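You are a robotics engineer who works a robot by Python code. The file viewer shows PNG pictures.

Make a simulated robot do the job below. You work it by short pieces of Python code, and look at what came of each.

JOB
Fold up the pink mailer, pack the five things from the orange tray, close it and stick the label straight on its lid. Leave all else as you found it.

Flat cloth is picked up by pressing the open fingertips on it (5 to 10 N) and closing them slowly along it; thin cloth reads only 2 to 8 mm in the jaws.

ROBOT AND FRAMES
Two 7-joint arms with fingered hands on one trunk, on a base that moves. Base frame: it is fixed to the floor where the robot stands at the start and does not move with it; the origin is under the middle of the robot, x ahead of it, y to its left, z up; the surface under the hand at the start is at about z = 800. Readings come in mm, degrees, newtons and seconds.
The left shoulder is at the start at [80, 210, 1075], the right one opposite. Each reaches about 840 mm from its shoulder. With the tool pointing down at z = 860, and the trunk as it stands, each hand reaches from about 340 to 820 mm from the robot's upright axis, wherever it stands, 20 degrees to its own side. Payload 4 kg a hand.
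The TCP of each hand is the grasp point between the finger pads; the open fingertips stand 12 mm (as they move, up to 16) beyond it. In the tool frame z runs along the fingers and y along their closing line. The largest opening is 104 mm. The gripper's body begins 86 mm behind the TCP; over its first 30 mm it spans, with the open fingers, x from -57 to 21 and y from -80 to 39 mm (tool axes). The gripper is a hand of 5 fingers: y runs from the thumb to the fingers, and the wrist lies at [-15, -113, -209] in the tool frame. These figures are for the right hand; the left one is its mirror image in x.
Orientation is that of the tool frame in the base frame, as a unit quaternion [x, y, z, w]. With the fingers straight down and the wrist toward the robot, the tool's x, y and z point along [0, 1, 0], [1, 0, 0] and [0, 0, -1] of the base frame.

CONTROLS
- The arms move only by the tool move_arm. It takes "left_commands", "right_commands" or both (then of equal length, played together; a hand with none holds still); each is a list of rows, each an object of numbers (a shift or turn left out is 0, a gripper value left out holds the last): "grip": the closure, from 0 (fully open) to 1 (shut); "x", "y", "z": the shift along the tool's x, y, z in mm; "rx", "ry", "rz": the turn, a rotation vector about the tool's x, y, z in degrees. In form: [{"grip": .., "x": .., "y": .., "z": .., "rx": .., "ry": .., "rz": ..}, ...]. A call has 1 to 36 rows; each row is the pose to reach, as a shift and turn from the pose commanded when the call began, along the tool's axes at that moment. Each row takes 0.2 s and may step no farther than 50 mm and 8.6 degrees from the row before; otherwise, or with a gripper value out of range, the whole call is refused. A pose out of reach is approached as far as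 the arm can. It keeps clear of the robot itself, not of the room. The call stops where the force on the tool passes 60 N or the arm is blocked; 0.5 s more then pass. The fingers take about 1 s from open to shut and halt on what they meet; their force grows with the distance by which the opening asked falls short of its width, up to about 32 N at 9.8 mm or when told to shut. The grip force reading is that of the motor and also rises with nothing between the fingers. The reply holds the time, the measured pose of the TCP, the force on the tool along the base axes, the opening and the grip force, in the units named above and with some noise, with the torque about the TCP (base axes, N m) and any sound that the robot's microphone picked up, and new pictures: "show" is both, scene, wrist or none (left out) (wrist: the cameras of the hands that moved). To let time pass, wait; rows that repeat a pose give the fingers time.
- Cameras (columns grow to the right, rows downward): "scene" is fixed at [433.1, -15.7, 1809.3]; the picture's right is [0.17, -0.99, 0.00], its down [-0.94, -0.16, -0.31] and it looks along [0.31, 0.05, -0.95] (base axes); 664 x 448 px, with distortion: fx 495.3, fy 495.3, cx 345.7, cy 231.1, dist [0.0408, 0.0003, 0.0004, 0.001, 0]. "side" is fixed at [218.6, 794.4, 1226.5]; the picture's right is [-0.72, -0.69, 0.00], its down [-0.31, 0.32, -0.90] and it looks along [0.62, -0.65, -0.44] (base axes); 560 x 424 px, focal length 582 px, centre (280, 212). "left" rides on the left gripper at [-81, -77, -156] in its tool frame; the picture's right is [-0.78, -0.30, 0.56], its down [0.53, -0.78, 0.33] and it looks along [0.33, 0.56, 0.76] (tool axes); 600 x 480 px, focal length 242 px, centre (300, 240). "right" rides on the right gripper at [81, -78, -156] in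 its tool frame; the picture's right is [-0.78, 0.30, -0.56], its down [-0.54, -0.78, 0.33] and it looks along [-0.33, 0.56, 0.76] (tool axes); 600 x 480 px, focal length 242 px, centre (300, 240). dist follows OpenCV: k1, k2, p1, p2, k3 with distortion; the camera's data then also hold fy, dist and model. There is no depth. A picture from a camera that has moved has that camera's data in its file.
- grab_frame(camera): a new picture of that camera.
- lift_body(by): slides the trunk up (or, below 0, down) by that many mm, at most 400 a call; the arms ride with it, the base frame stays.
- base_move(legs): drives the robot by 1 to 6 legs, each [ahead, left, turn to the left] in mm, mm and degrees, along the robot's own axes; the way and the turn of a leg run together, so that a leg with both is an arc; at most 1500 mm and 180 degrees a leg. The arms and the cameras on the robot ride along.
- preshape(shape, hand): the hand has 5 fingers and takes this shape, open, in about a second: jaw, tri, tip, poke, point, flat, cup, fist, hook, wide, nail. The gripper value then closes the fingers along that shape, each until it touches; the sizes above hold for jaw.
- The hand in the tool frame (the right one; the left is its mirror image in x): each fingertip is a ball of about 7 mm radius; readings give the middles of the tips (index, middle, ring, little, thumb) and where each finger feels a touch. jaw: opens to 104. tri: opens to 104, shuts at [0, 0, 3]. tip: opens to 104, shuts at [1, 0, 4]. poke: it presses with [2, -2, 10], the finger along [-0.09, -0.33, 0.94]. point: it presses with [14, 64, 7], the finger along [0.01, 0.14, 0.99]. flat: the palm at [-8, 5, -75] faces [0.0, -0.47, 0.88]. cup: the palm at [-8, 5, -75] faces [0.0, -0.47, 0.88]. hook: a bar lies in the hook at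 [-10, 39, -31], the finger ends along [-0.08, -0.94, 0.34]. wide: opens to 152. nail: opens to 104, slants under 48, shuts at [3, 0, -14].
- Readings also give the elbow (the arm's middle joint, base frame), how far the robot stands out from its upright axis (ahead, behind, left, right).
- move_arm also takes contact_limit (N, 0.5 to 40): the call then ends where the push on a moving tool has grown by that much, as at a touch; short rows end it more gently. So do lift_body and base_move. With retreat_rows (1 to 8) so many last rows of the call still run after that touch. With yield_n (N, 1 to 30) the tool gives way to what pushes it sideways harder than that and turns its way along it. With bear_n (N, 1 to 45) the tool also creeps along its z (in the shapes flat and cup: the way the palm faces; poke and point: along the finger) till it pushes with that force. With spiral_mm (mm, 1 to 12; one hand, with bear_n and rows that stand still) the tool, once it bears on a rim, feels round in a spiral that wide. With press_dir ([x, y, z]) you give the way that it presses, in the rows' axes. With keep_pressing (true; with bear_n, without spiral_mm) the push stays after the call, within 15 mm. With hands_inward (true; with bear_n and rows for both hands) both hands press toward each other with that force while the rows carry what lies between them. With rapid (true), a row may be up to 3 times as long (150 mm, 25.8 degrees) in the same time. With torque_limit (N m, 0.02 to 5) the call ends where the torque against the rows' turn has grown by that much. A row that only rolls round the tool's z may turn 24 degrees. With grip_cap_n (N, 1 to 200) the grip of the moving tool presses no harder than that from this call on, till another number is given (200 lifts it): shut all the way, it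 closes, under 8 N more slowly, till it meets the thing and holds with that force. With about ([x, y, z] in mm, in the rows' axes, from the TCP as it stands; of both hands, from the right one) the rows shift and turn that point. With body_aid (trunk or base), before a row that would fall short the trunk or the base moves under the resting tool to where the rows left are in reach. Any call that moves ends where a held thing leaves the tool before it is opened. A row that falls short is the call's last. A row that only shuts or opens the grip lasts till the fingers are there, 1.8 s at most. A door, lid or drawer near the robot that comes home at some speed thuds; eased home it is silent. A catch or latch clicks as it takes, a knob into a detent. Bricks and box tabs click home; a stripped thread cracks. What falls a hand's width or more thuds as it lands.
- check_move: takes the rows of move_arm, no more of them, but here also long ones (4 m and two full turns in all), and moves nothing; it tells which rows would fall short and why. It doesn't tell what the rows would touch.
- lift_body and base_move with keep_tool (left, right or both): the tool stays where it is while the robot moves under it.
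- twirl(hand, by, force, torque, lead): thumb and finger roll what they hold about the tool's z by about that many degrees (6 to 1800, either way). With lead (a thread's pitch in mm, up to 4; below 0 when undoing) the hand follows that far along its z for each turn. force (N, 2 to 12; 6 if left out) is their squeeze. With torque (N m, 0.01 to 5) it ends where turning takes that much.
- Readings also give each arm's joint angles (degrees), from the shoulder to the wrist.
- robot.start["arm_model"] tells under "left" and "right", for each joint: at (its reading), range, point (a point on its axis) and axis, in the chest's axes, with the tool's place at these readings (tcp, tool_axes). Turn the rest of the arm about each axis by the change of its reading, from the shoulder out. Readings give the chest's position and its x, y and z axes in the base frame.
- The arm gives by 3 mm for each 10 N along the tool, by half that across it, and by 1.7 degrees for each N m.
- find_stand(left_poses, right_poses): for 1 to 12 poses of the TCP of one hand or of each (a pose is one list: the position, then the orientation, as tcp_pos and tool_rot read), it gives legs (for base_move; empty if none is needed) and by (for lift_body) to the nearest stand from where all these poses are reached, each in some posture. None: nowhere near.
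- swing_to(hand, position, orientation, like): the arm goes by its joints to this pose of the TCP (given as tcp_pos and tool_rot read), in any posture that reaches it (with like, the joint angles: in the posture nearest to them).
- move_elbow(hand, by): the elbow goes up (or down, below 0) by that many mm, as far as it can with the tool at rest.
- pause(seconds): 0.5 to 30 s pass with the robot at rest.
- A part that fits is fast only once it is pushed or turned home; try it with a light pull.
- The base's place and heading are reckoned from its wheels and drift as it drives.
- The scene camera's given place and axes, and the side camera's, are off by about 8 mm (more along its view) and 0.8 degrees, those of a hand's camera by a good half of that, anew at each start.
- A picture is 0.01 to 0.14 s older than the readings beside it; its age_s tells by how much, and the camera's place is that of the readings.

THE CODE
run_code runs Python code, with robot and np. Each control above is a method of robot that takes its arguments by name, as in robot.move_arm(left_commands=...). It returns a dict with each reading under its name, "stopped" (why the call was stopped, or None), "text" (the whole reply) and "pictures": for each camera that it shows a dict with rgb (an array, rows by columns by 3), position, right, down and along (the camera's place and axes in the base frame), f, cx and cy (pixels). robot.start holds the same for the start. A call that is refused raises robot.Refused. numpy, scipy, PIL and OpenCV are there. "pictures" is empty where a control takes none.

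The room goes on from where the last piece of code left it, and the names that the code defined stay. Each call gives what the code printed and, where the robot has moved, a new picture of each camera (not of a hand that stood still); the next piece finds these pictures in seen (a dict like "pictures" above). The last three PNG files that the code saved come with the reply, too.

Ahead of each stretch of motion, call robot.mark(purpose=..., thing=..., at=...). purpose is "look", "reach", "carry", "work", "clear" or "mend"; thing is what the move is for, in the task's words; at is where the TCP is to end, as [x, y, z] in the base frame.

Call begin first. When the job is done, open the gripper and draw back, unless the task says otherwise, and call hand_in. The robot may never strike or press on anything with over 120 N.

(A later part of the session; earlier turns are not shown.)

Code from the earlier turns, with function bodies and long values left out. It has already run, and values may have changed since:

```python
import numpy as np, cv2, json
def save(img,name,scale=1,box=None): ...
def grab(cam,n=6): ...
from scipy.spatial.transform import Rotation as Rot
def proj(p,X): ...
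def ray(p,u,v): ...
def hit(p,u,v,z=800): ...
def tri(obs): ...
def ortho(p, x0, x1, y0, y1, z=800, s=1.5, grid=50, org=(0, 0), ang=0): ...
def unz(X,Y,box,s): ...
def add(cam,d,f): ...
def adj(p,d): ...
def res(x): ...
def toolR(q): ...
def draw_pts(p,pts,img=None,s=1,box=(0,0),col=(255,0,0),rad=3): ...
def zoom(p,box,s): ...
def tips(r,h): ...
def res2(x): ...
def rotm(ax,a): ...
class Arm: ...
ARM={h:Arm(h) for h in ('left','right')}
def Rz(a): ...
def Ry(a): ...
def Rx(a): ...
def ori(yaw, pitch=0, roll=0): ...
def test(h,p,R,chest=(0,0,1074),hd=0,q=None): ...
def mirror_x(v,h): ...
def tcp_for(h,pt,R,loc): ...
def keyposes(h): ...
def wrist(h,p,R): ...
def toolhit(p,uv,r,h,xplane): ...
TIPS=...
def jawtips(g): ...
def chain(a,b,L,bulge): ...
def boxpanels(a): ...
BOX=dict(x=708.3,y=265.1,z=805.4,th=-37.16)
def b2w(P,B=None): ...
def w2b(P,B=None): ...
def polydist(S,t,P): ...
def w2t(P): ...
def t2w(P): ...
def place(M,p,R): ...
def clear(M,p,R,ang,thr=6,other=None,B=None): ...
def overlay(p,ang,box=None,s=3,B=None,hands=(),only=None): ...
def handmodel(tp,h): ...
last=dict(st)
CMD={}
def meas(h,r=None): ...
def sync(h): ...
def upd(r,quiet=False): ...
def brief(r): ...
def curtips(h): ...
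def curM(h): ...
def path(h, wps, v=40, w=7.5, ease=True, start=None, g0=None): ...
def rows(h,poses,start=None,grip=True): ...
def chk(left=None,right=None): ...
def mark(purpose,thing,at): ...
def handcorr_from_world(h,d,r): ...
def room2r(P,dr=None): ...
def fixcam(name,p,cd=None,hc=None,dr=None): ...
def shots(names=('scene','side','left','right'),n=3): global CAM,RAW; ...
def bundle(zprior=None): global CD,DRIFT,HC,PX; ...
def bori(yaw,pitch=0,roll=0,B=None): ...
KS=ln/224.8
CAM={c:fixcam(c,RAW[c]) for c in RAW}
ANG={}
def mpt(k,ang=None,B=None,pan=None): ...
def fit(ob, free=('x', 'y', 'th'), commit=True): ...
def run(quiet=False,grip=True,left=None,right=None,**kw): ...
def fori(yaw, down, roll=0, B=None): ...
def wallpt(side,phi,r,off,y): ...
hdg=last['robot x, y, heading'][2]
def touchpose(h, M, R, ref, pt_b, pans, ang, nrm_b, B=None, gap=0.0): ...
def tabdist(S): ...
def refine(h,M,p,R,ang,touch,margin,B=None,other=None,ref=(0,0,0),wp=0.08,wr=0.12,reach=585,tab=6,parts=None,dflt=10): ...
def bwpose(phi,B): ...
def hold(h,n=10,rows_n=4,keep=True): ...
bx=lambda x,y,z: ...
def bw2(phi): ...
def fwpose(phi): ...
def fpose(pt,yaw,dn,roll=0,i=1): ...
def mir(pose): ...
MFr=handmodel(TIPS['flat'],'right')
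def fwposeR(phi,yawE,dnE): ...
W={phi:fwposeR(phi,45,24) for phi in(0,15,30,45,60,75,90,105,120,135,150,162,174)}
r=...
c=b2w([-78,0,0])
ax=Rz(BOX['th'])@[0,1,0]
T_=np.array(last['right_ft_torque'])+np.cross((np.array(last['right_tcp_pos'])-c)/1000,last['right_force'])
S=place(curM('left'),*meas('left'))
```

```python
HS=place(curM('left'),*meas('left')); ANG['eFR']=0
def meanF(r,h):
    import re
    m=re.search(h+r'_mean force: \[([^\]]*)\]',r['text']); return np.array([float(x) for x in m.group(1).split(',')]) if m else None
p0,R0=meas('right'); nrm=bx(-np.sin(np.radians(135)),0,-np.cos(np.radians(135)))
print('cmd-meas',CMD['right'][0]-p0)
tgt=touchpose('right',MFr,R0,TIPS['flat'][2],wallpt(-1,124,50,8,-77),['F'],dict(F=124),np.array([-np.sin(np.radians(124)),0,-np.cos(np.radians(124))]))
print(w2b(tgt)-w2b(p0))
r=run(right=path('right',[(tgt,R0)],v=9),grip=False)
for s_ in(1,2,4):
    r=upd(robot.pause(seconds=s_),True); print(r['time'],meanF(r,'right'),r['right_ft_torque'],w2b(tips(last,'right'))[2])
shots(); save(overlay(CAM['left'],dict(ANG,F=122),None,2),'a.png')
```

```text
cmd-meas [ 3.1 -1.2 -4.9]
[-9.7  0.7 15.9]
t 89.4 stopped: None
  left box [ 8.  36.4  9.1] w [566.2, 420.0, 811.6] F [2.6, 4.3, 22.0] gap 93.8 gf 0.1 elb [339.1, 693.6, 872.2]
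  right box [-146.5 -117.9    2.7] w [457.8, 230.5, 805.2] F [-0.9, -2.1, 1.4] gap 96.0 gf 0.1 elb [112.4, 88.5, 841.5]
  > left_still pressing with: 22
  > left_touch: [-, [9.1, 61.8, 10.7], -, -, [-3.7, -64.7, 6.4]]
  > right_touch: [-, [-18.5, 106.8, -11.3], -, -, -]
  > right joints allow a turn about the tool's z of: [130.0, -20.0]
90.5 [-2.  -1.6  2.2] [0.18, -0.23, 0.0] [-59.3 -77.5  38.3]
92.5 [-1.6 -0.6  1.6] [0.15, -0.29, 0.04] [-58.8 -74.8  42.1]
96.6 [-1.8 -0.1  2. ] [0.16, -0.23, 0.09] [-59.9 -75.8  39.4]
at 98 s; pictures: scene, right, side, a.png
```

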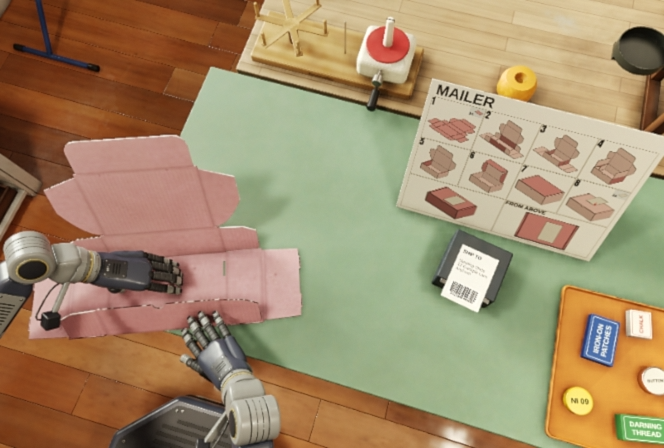

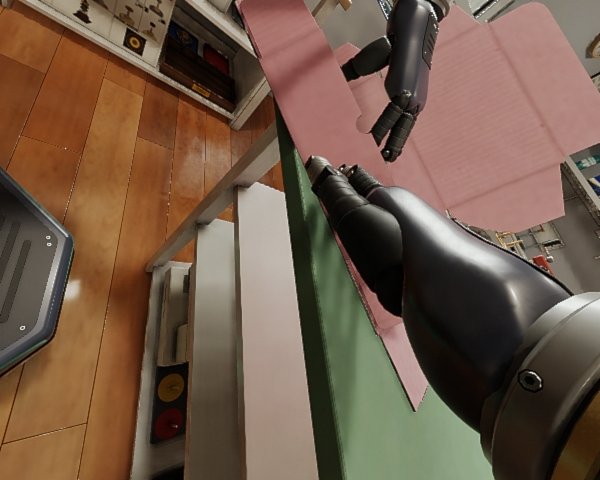

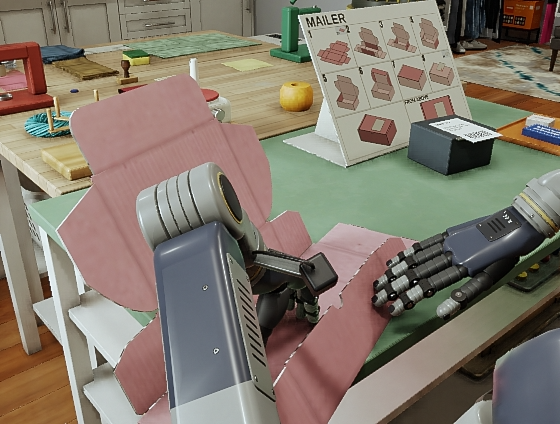

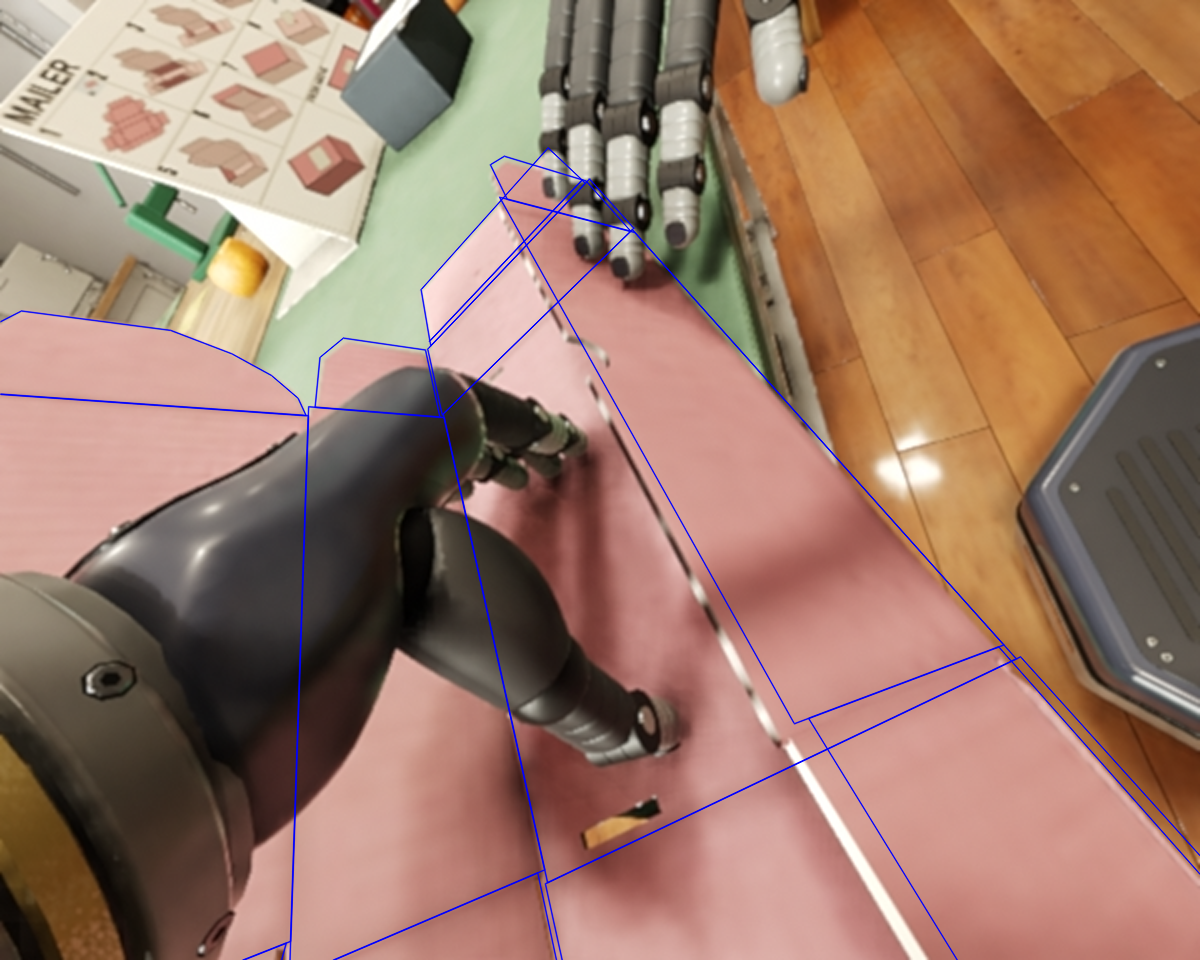

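```python
p0,R0=CMD['right']
def fb(phi,gap=0): a=np.radians(phi); return touchpose('right',MFr,R0,TIPS['flat'][2],wallpt(-1,phi,52,8,-80),['F','eFR'],dict(F=phi),np.array([-np.sin(a),0,-np.cos(a)]),gap=gap),R0
mark('clear','pink mailer',fb(60)[0])
pr=path('right',[fb(110),fb(90),fb(72),fb(58)],v=16); chk(right=pr)
r=run(right=pr,grip=False)
shots(); save(overlay(CAM['left'],dict(ANG,F=80),None,2),'a.png'); save(overlay(CAM['scene'],dict(ANG,F=80),(10,120,330,400),4),'b.png')
```

```text
check: every row is in reach
right fingertips at the last pose, as now bent (base frame): [[439.0, 298.0, 828.0], [465.0, 293.0, 826.0], [477.0, 274.0, 833.0], [482.0, 244.0, 844.0], [391.0, 280.0, 842.0]]
t 99.3 stopped: None
  left box [ 7.9 36.4  9.2] w [566.1, 420.0, 811.7] F [2.6, 4.5, 23.8] gap 94.2 gf 0.1 elb [340.6, 693.6, 879.4]
  right box [-205.8 -119.7   -8.1] w [401.1, 213.1, 794.4] F [-0.9, 0.0, 0.6] gap 96.0 gf 0.0 elb [43.0, 69.3, 868.4]
  > left_still pressing with: 22
  > left_touch: [-, [9.3, 61.4, 10.6], -, -, [-3.7, -65.2, 7.3]]
  > right joints allow a turn about the tool's z of: [130.0, -50.0]
at 100 s; pictures: scene, right, side, a.png, b.png
```

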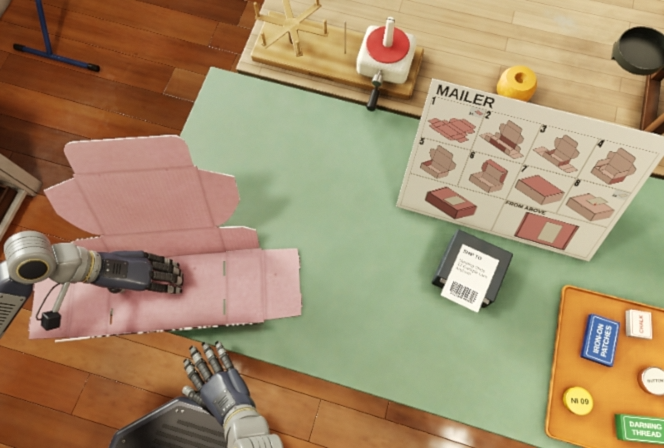

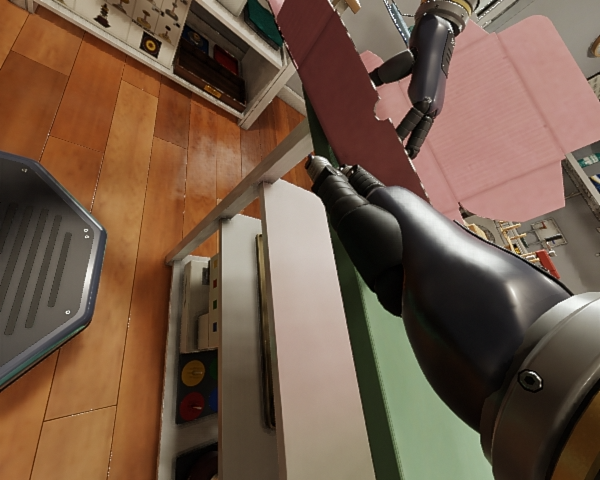

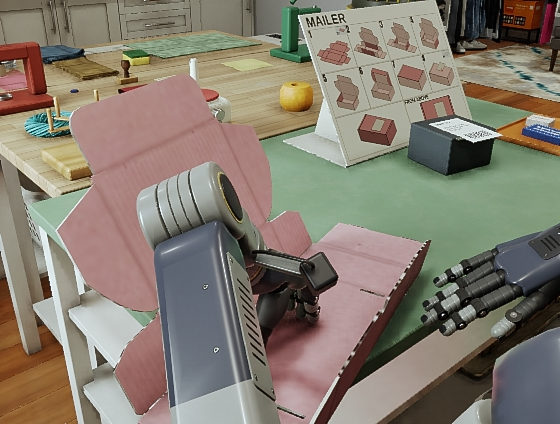

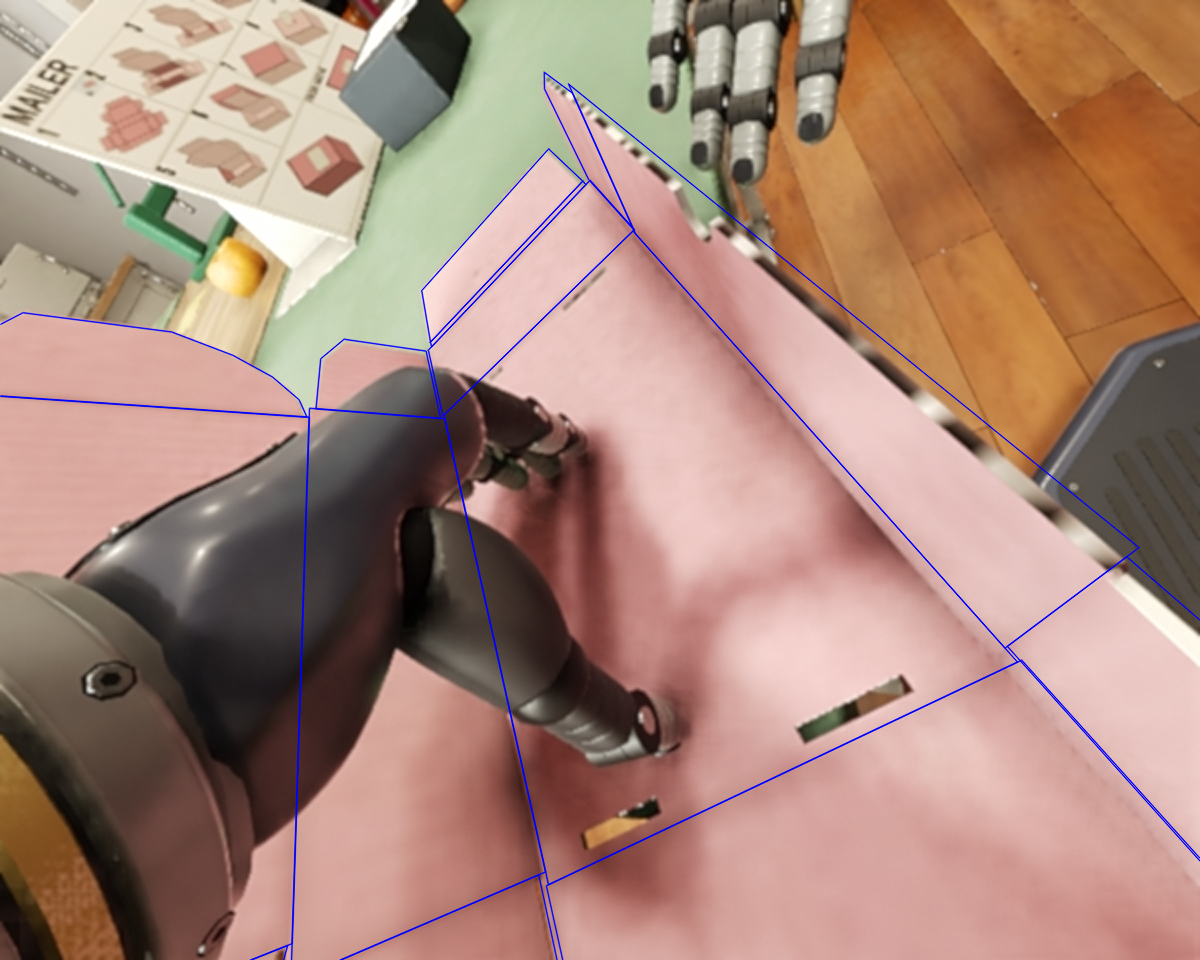

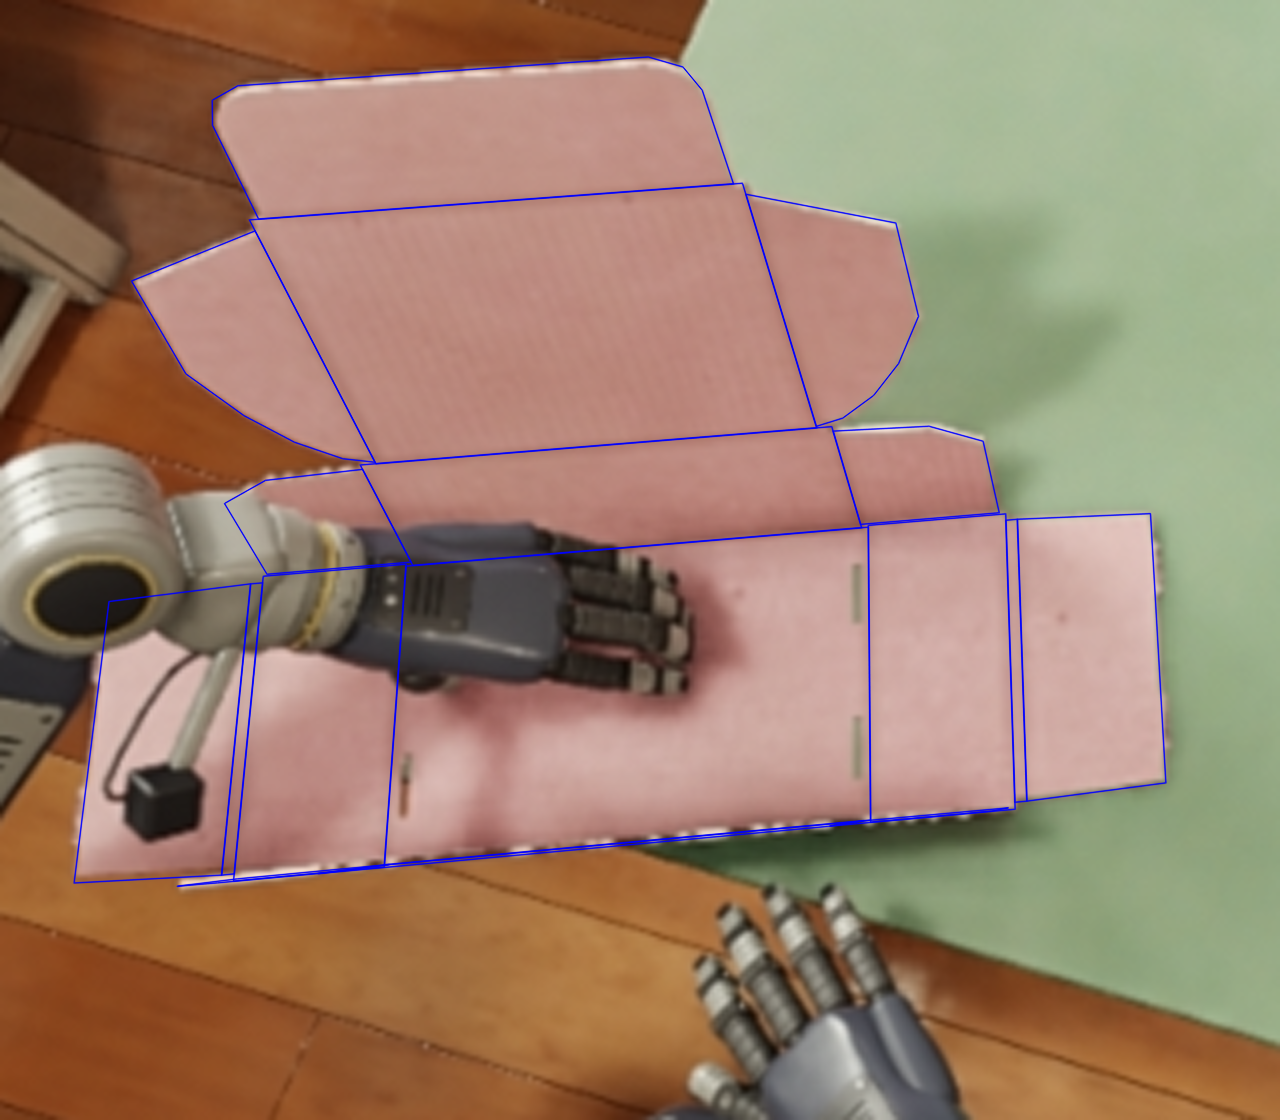

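```python
ANG.update(F=81)
mark('reach','pink mailer',b2w([-110,-200,60]))
r=upd(robot.preshape(shape='point',hand='right'),True); print(r['right_fingertips'],r['right_joint angles']); TIPS['point']=curtips('right')
shots(); MPr=handmodel(TIPS['point'],'right'); MPl=handmodel(TIPS['point'],'left')
hs=[place(MPr,*meas('right'))]
save(np.hstack([overlay(CAM['side'],None,(400,170,560,380),5,hands=hs),zoom(CAM['side'],(400,170,560,380),5)]),'a.png'); save(zoom(CAM['left'],(250,0,500,150),5),'b.png')
```

```text
[[14.1, 64.8, -0.8], [-10.3, -8.3, -53.7], [-24.3, -10.8, -57.0], [-38.0, -10.1, -62.1], [17.7, 33.0, -27.1]] [-59.0, -29.8, 62.3, 127.4, 58.1, -77.1, -52.1]
at 102 s; pictures: scene, side, a.png, b.png
```

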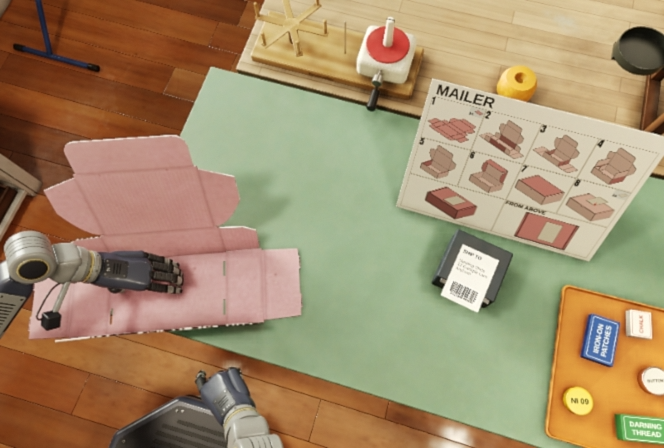

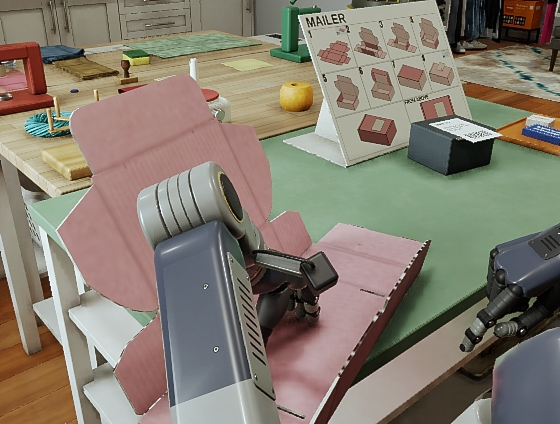

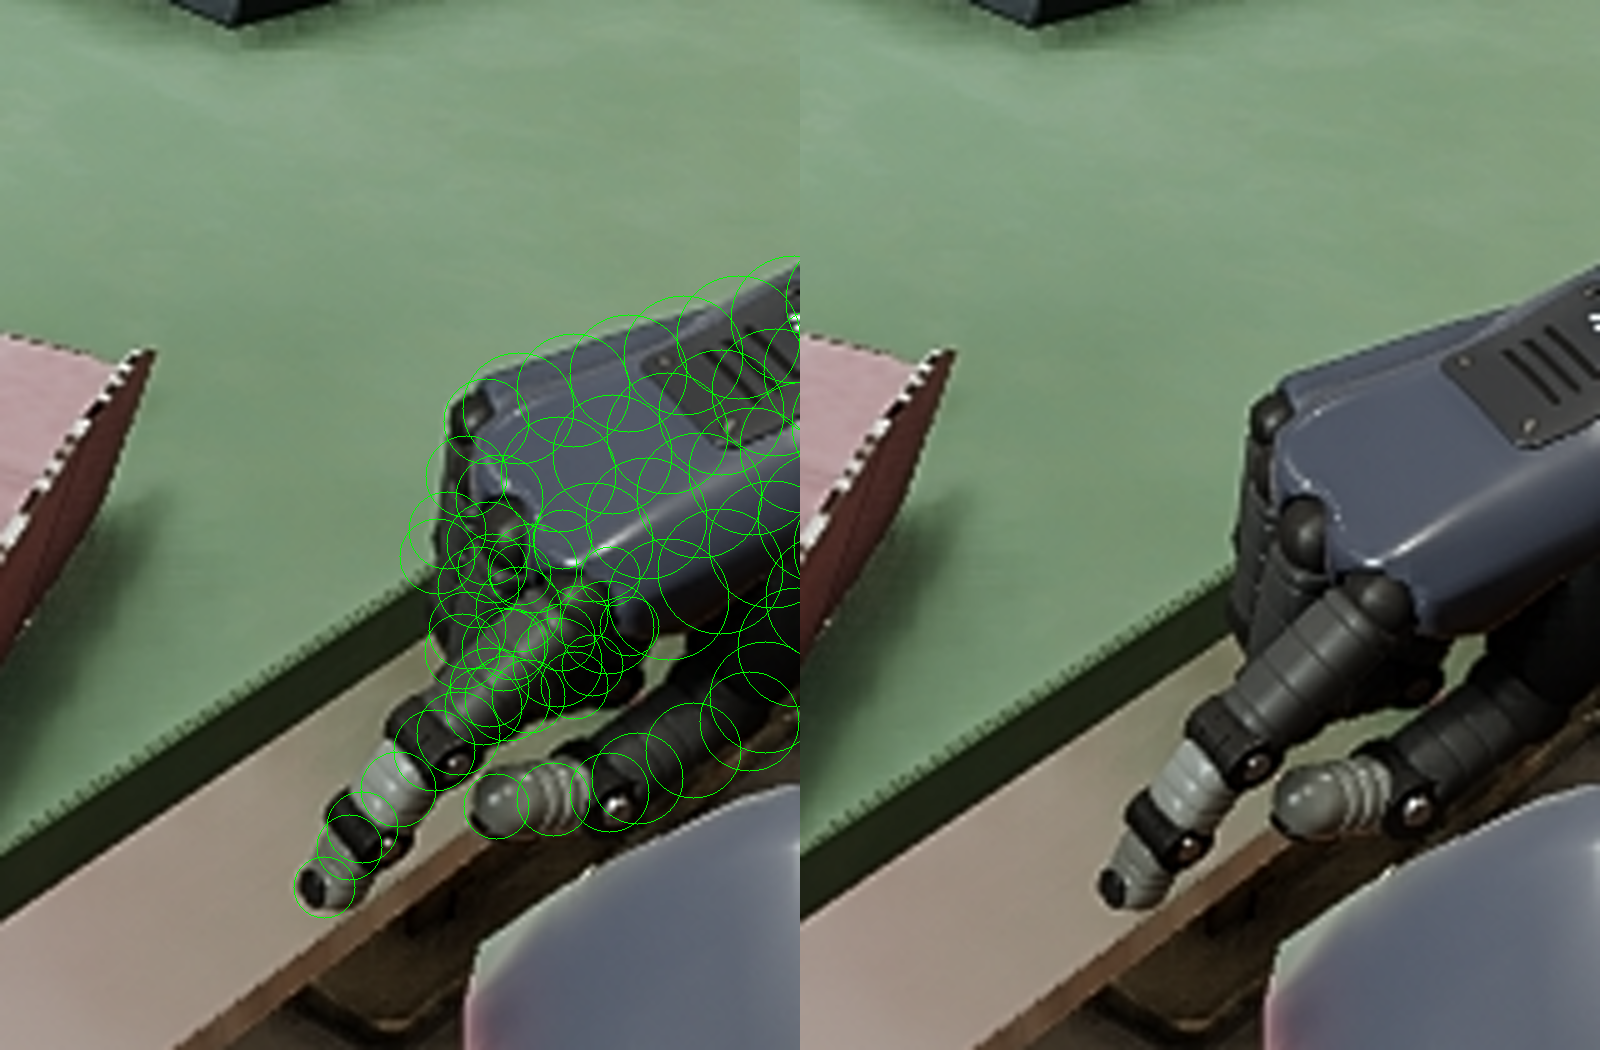

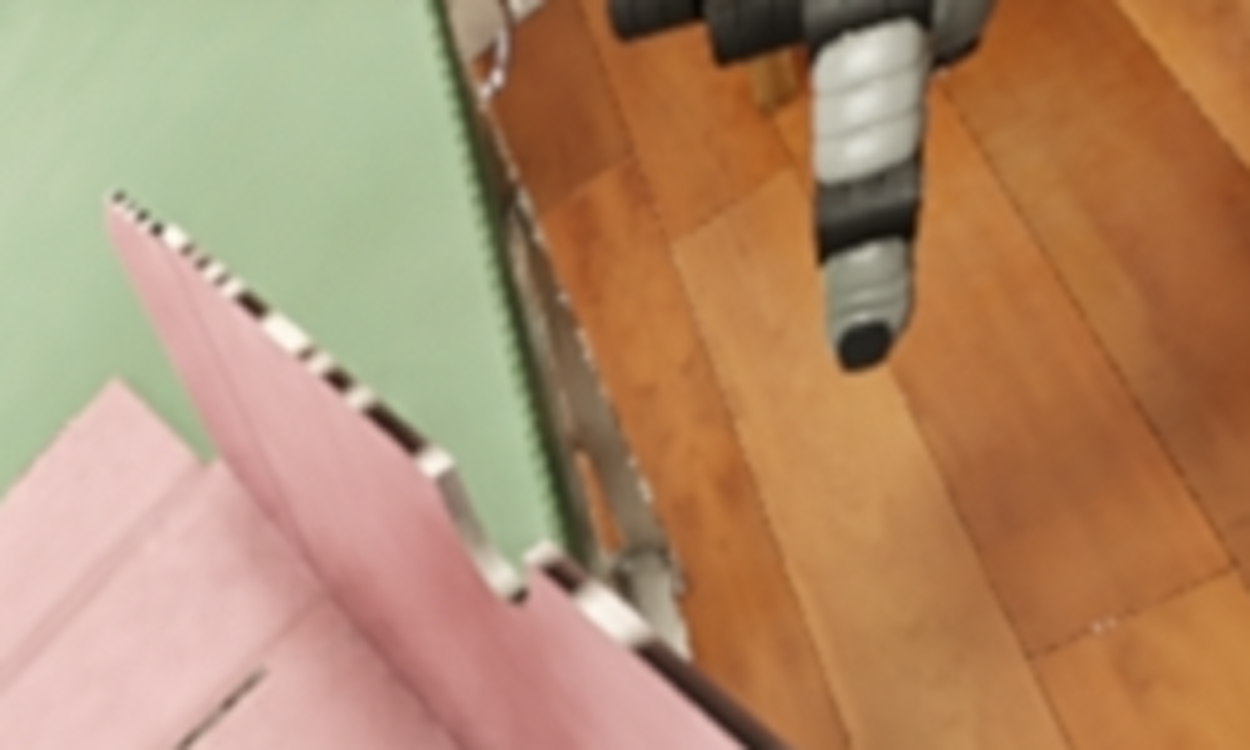

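```python
def ppt(name,X,Y,ang,off=8):
    t=boxpanels(ang)[name][0]; n=t[0]@[0,0,-1.]; return t[0]@np.array([X*KS,Y*KS,0])+t[1]+n*off,n
PM={'left':MPl,'right':MPr}
def earpose(h,fb_,psi,yaw,pitch,roll=0,r=50,hgt=42,other=None,ang=None):
    s=1 if h=='left' else -1; nm='e'+fb_+('L' if s>0 else 'R'); a=dict(ang or ANG); a[nm]=psi
    pt,n=ppt(nm,(76.5+hgt)*(1 if fb_=='B' else -1),s*(115.5+r),a)
    R=bori(-s*yaw,pitch,-s*roll)
    p=touchpose(h,PM[h],R,TIPS['point'][0],pt,[nm],a,n)
    p,R,x=refine(h,PM[h],p,R,a,[nm],{nm:2,'base':8,'SL':8,'SR':8,'F':5,'B':5,'wL':6,'wR':6,'lid':6},ref=TIPS['point'][0],other=other,parts=['ff3','ff2'])
    return p,R,x,a
def show(h,p,R,a,q,other=None,M=None):
    q,e,ea,P=test(h,p,R,np.array(last['chest position']),last['robot x, y, heading'][2],q)
    print('tip',w2b(p+R@mirror_x(TIPS['point'][0],h)),q,e,round(np.linalg.norm(P[5]-P[1])),clear(M or PM[h],p,R,a,6,other=other)); return q
HS=place(curM('left'),*meas('left')); EF={}; EB={}; q=np.array([10,10,-25,110,40,-80,-20.])
for psi,yaw,pit in((0,25,28),(30,30,28),(60,40,28),(90,52,26),(115,62,22),(138,70,18)):
    p,R,x,a=earpose('right','F',psi,yaw,pit,other=HS); EF[psi]=(p,R); print(psi,x,end=' '); q=show('right',p,R,a,q,HS)
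    if psi==0: qEF=q.copy()
for psi,yaw,pit in((0,20,-5),(30,20,-5),(60,25,0),(90,35,5),(115,40,5),(138,40,5)):
    p,R,x,a=earpose('right','B',psi,yaw,pit,r=58 if psi<50 else 52,hgt=46,other=HS,ang=dict(ANG,eFR=75)); EB[psi]=(p,R); print(psi,x,end=' '); q=show('right',p,R,a,q,HS)
```

```text
0 [0. 0. 0. 0. 0. 0.] tip [ -93.3 -168.9   41. ] [ 37.4   1.5  -1.4 108.1  63.7 -91.3 -68.9] 0.0 320 eFR-ff3:0
30 [0. 0. 0. 0. 0. 0.] tip [ -66.9 -166.4   45.2] [ 39.7   8.7  -9.1 101.7  64.9 -90.9 -67.9] 0.0 348 eFR-ff3:0
60 [0. 0. 0. 0. 0. 0.] tip [ -45.4 -150.8   48.6] [ 45.4  18.5 -23.6  92.1  71.2 -90.5 -69. ] 0.0 388 eFR-ff3:-0
90 [0. 0. 0. 0. 0. 0.] tip [ -34.4 -126.5   50.3] [ 50.   31.2 -42.3  83.   82.2 -87.8 -70.5] 0.0 423 eFR-ff3:0
115 [0. 0. 0. 0. 0. 0.] tip [ -35.5 -104.1   50.1] [ 50.1  43.3 -57.   77.9  92.6 -84.7 -72. ] 0.0 441 eFR-ff3:0
138 [0. 0. 0. 0. 0. 0.] tip [-44.7 -85.7  48.7] [ 48.1  51.5 -65.7  76.   99.1 -83.6 -73.7] 0.0 448 eFR-ff3:0
0 [-20.8  -3.8   7.7   0.1  -3.1  -0.7] tip [ 126.1 -175.3   23.2] [ 33.8  64.8 -70.4  69.4  64.7 -63.7 -12.5] 0.0 470 eBR-ff2:0
30 [-0.  0.  0. -0. -0. -0.] tip [  88.5 -178.1   47.9] [ 39.1  67.4 -71.3  76.7  68.7 -70.2 -10.2] 0.0 446 eBR-ff2:0
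60 [-0.  0.  0. -0. -0. -0.] tip [  67.  -157.3   59.7] [ 44.5  64.5 -71.9  84.3  70.8 -67.8 -14.2] 0.0 418 eBR-ff2:0
90 [0. 0. 0. 0. 0. 0.] tip [  54.3 -126.5   66.7] [ 45.6  61.5 -70.8  85.3  77.1 -66.5 -26.7] 0.0 414 eBR-ff3:0
115 [0. 0. 0. 0. 0. 0.] tip [  55.5 -103.2   66.1] [ 42.3  62.  -70.3  83.2  79.4 -67.2 -30.5] 0.0 422 eBR-ff3:-0
138 [0. 0. 0. 0. 0. 0.] tip [ 64.1 -84.2  61.3] [ 39.5  61.4 -70.5  82.9  77.3 -65.9 -28.1] 0.0 423 eBR-ff3:-0
at 102 s; pictures: none, as the robot has not moved
```

```python
def simswing(h,q1,M,ang,other=None,n=10):
    q0=np.array(last[h+'_joint angles']); Rc=np.array(last['chest axes']).T; c=np.array(last['chest position'])
    for t in np.linspace(0,1,n):
        p,R,P,A=ARM[h].fk(q0+(q1-q0)*t); p=c+Rc@p; R=Rc@R
        print(round(t,1),w2b(p),'wr',P[5],clear(M,p,R,ang,15,other=other))
pre=(EF[0][0]+bx(-28,-8,6),EF[0][1])
q1,e,ea,P=test('right',*pre,np.array(last['chest position']),hdg,np.array([5,5,10,115,55,-85,-50.])); print(q1,e)
simswing('right',q1,MPr,ANG,HS)
```

```text
[ 19.7   0.7  22.7 110.1  65.5 -97.3 -70.4] 0.0
0.0 [-208.6 -121.3   -7.5] wr [ 250.9 -277.6 -135.6] 
0.1 [-211.3 -121.2  -15.5] wr [ 249.8 -286.3 -148. ] 
0.2 [-210.1 -121.4  -19.9] wr [ 249.7 -294.3 -158.7] 
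0.3 [-205.4 -123.4  -21. ] wr [ 250.9 -302.2 -167.4] 
0.4 [-198.1 -128.4  -19.3] wr [ 253.3 -310.8 -174. ] 
0.6 [-189.5 -137.3  -15.1] wr [ 256.7 -320.9 -178.5] 
0.7 [-180.8 -150.4   -8.9] wr [ 260.6 -332.9 -180.7] TABLE-ff3:15
0.8 [-173.4 -167.8   -1.4] wr [ 264.2 -347.3 -180.8] 
0.9 [-168.5 -189.2    7.1] wr [ 266.9 -364.4 -178.7] 
1.0 [-167.2 -214.1   16. ] wr [ 267.8 -384.1 -174.7]
at 102 s; pictures: none, as the robot has not moved
```

```python
pre=(EF[0][0]+bx(-28,-5,32),EF[0][1])
q1,e,ea,P=test('right',*pre,np.array(last['chest position']),hdg,q1)
def swing(h,p,R,like):
    r=robot.swing_to(hand=h,position=[float(x) for x in p],orientation=[float(x) for x in Rot.from_matrix(R).as_quat()],like=[float(x) for x in like]); upd(r); CMD[h]=(np.array(p),R); print(r[h+'_joint angles']); return r
mark('reach','pink mailer',EF[0][0])
r=swing('right',*pre,q1)
pr=path('right',[(EF[0][0]+bx(-8,0,3),EF[0][1])]+[EF[k] for k in(30,60,90,115,138)],v=18,w=6); chk(right=pr)
mark('work','pink mailer',EF[138][0])
r=run(right=pr+[pr[-1]],grip=False); print(w2b(tips(last,'right'))[0])
shots(); save(overlay(CAM['scene'],dict(ANG,eFR=135),(130,220,330,380),6),'b.png')
```

```text
t 106.4 stopped: None
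  left box [ 7.9 36.4  9.4] w [566.1, 420.0, 811.9] F [1.1, 3.1, 21.4] gap 94.3 gf 0.1 elb [340.6, 693.6, 879.4]
  right box [-167.8 -210.3   41.7] w [461.7, 135.7, 844.2] F [0.4, -0.9, 0.3] gap 96.0 gf 0.0 elb [152.1, 192.0, 820.2]
  > left_still pressing with: 22
  > left_touch: [-, [8.2, 62.4, 10.8], -, -, [-3.0, -65.0, 6.3]]
[23.0, 2.7, 20.0, 114.1, 65.8, -100.4, -65.3]
check: every row is in reach
right fingertips at the last pose, as now bent (base frame): [[547.0, 286.0, 850.0], [565.0, 201.0, 882.0], [579.0, 195.0, 886.0], [591.0, 193.0, 890.0], [541.0, 249.0, 866.0]]
t 109.6 stopped: None
  left box [ 7.7 36.2  9.2] w [566.0, 419.8, 811.7] F [0.8, 3.0, 22.2] gap 94.0 gf 0.1 elb [336.3, 693.0, 874.1]
  right box [ -50.7 -148.8   27.5] w [558.4, 225.9, 830.0] F [0.9, -0.8, -0.5] gap 96.0 gf 0.1 elb [297.3, 131.5, 864.0]
  > left_still pressing with: 22
  > left_touch: [-, [9.1, 62.3, 10.5], -, -, [-3.0, -65.0, 7.3]]
  > right_touch: [[19.6, 68.8, 3.7], -, -, -, -]
  > right joints allow a turn about the tool's z of: [150.0, -110.0]
[-42.7 -88.   49.1]
at 111 s; pictures: scene, right, side, b.png
```

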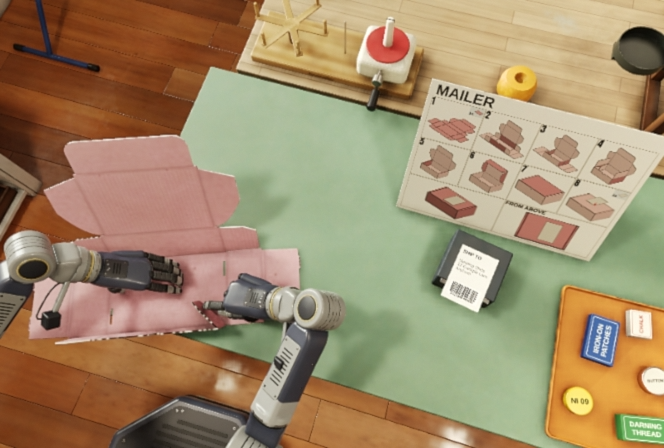

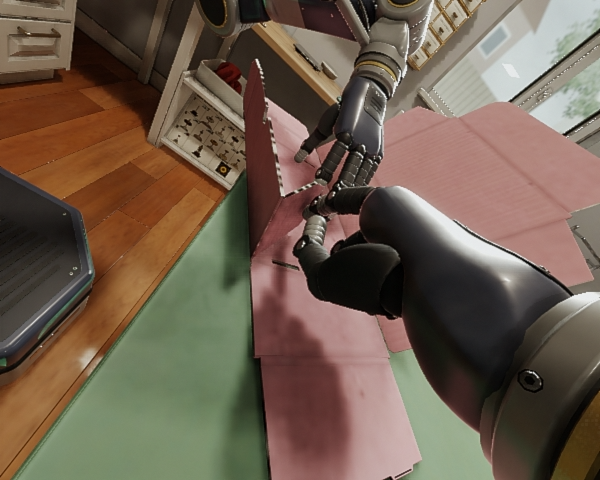

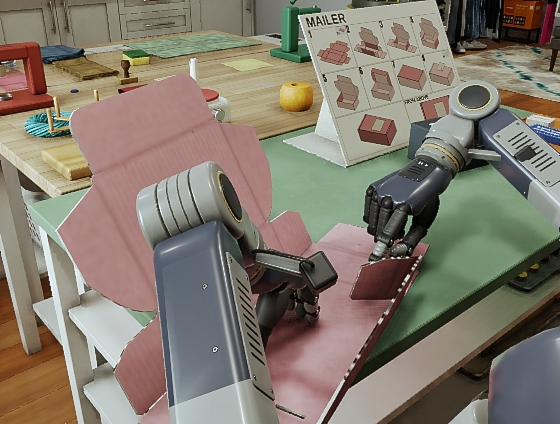

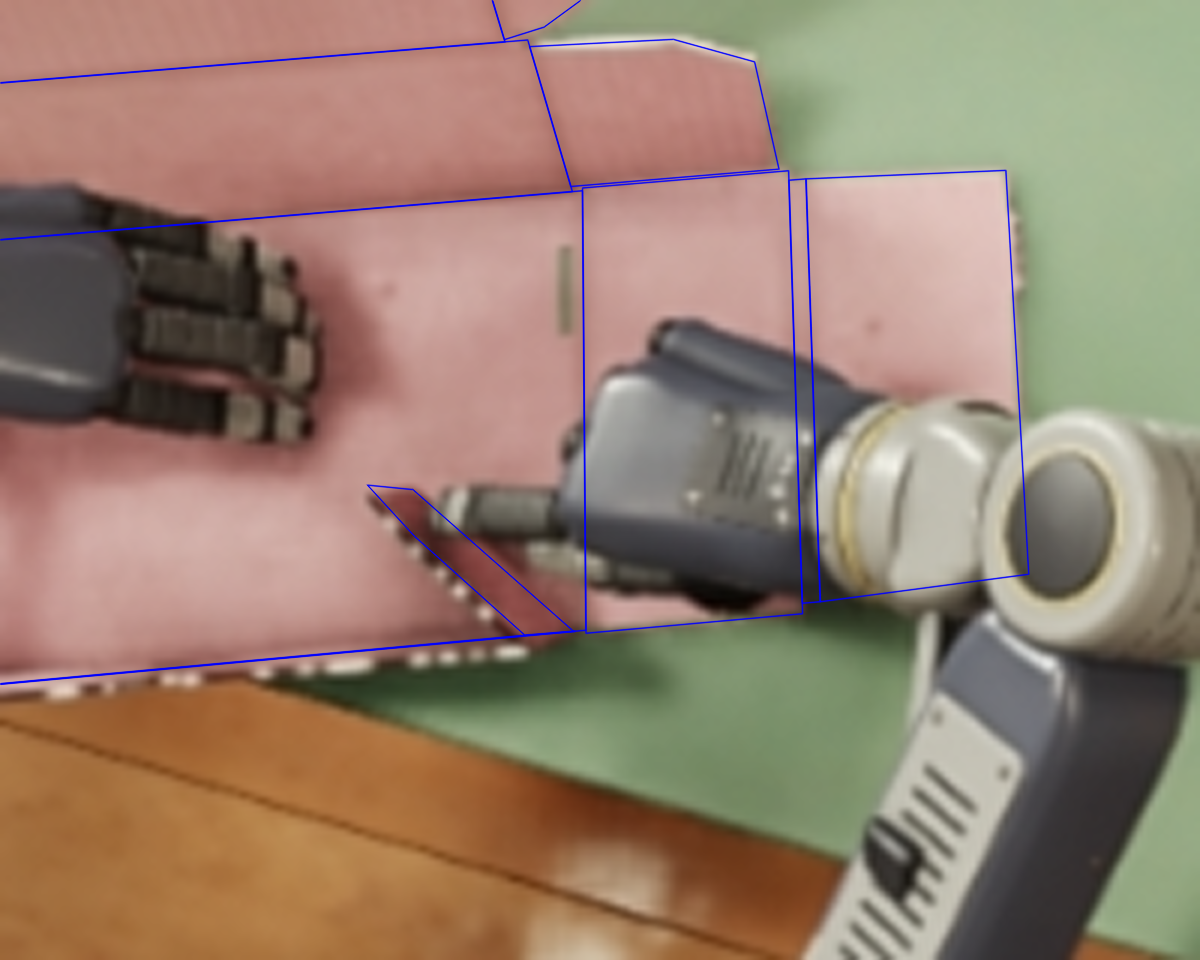

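```python
def eback(psi,yaw,pit,gap=0):
    p,R,x,a=earpose('right','F',psi,yaw,pit,r=56,other=HS); return p,R
mark('clear','pink mailer',EF[60][0])
r=run(right=path('right',[eback(115,66,18),eback(90,62,18),eback(65,58,18),eback(45,55,18)],v=24),grip=False)
shots(); save(overlay(CAM['right'],dict(ANG,eFR=80),(150,50,450,400),3),'a.png'); save(overlay(CAM['scene'],dict(ANG,eFR=80),(130,220,330,380),6),'b.png')
```

```text
t 112.5 stopped: None
  left box [ 7.8 36.3  9.2] w [566.0, 419.9, 811.7] F [1.5, 4.2, 20.9] gap 93.6 gf 0.1 elb [336.3, 693.0, 874.1]
  right box [ -74.7 -223.4   27.2] w [554.9, 147.6, 829.7] F [0.4, -1.4, -0.5] gap 0.0 gf 0.0 elb [277.1, 114.1, 861.9]
  > left_still pressing with: 22
  > left_touch: [-, [9.0, 62.3, 11.0], -, -, [-3.2, -64.9, 8.2]]
  > right joints allow a turn about the tool's z of: [150.0, -120.0]
at 114 s; pictures: scene, right, side, a.png, b.png
```

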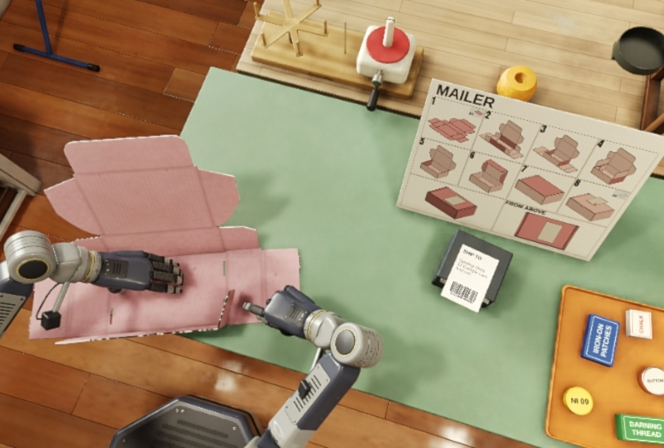

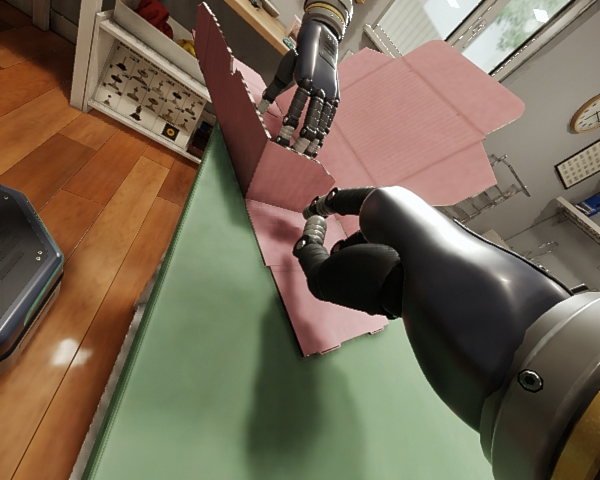

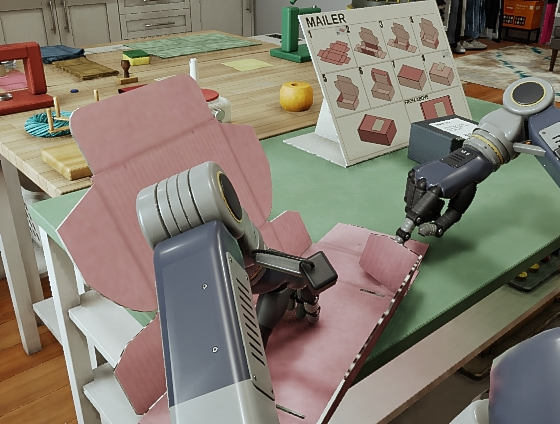

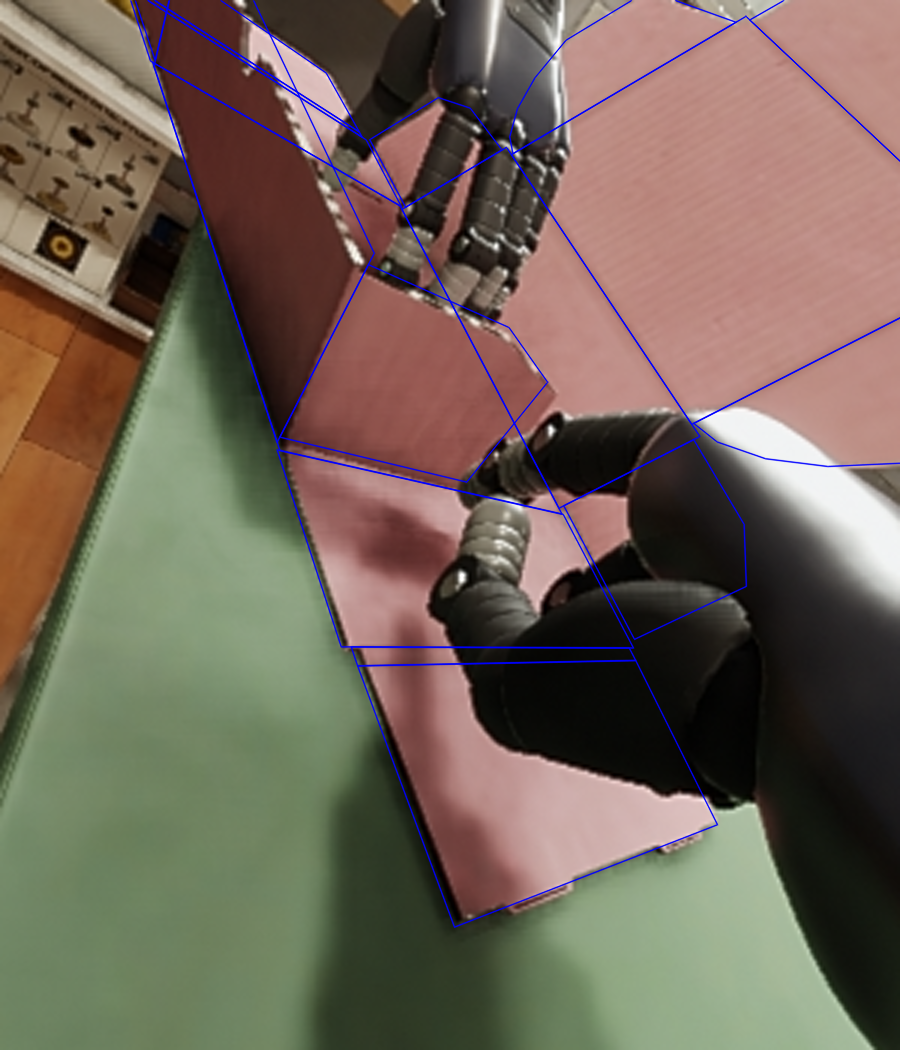

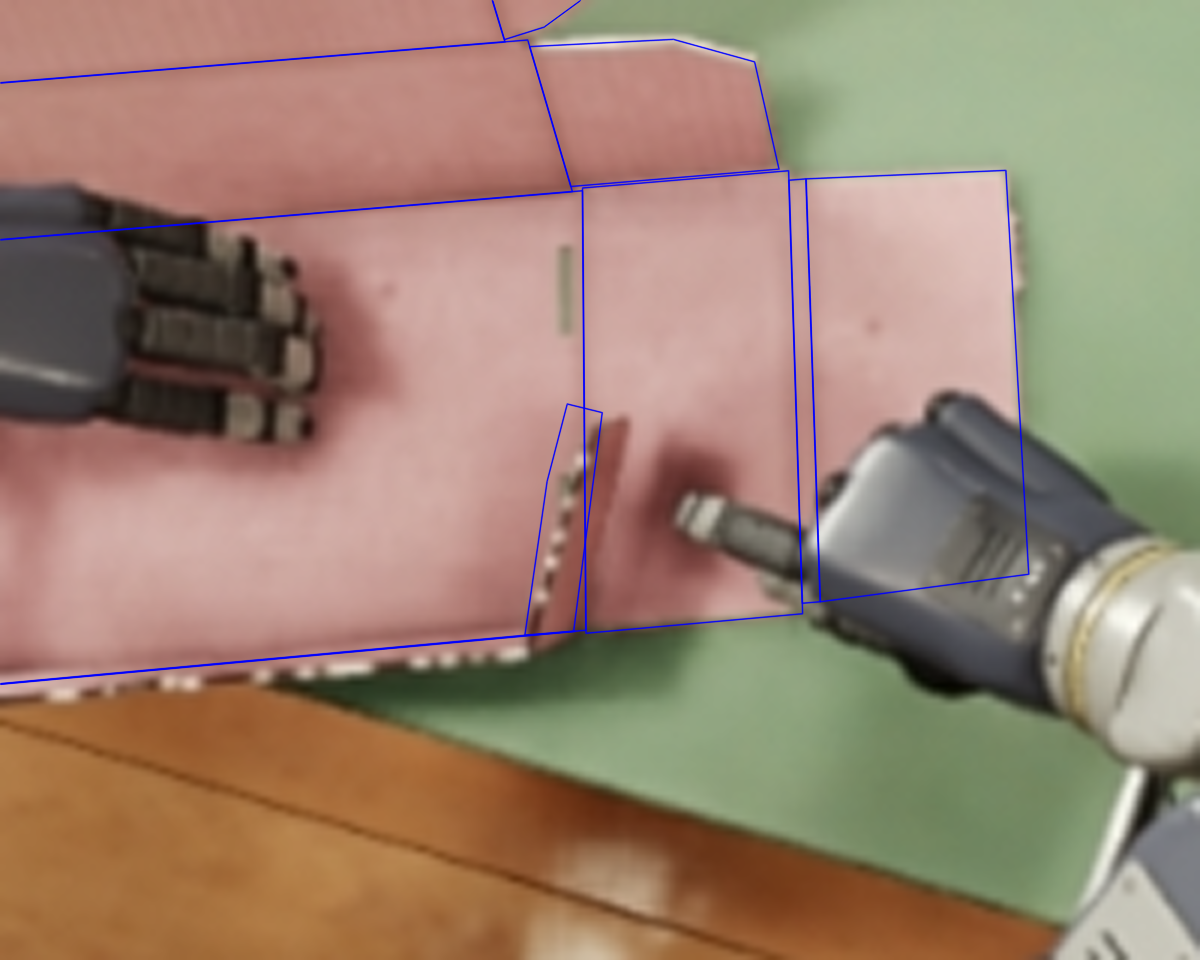

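```python
ANG.update(F=76,eFR=73,B=61)
def ptp(h,tip,yaw,pitch,roll=0):
    s=1 if h=='left' else -1; R=bori(-s*yaw,pitch,-s*roll); return tcp_for(h,b2w(tip),R,TIPS['point'][0]),R
appr=[ptp('right',(40,-215,52),35,8),ptp('right',(122,-216,42),18,-3),ptp('right',(123,-183,37),15,-3)]
arc=[((92,-182,42),15,-3,(75,20)),((62,-172,44),20,0,(80,35)),((40,-150,46),28,3,(75,65)),((36,-124,50),36,5,(66,95)),((46,-100,52),42,5,(58,115)),((60,-87,53),45,5,(54,130)),((72,-81,53),45,5,(50,138))]
for p,R,g in path('right',appr,v=20): print(clear(MPr,p,R,ANG,8,other=HS),end=' | ')
print()
for tip,yaw,pit,(B_,ps_) in arc: print(tip,clear(MPr,*ptp('right',tip,yaw,pit),dict(ANG,B=B_,eBR=ps_),10,other=HS))
pr=path('right',appr,v=36); pr2=path('right',[ptp('right',t,y,p) for t,y,p,_ in arc],v=16,start=appr[-1]); chk(right=pr+pr2)
```

```text
|  |  |  |  |  |  |  |  | eBR-ff3:8 | eBR-ff2:5 | 
(92, -182, 42) eBR-th3:4
(62, -172, 44) eBR-ff2:-4
(40, -150, 46) eBR-ff2:-5
(36, -124, 50) eFR-th2:5 eBR-ff3:3
(46, -100, 52) eBR-ff3:-2
(60, -87, 53) eBR-ff3:-3
(72, -81, 53) eBR-ff3:-4
check: every row is in reach
right fingertips at the last pose, as now bent (base frame): [[658.0, 322.0, 854.0], [642.0, 245.0, 905.0], [653.0, 235.0, 910.0], [664.0, 229.0, 914.0], [639.0, 294.0, 879.0]]
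at 116 s; pictures: scene, side
```

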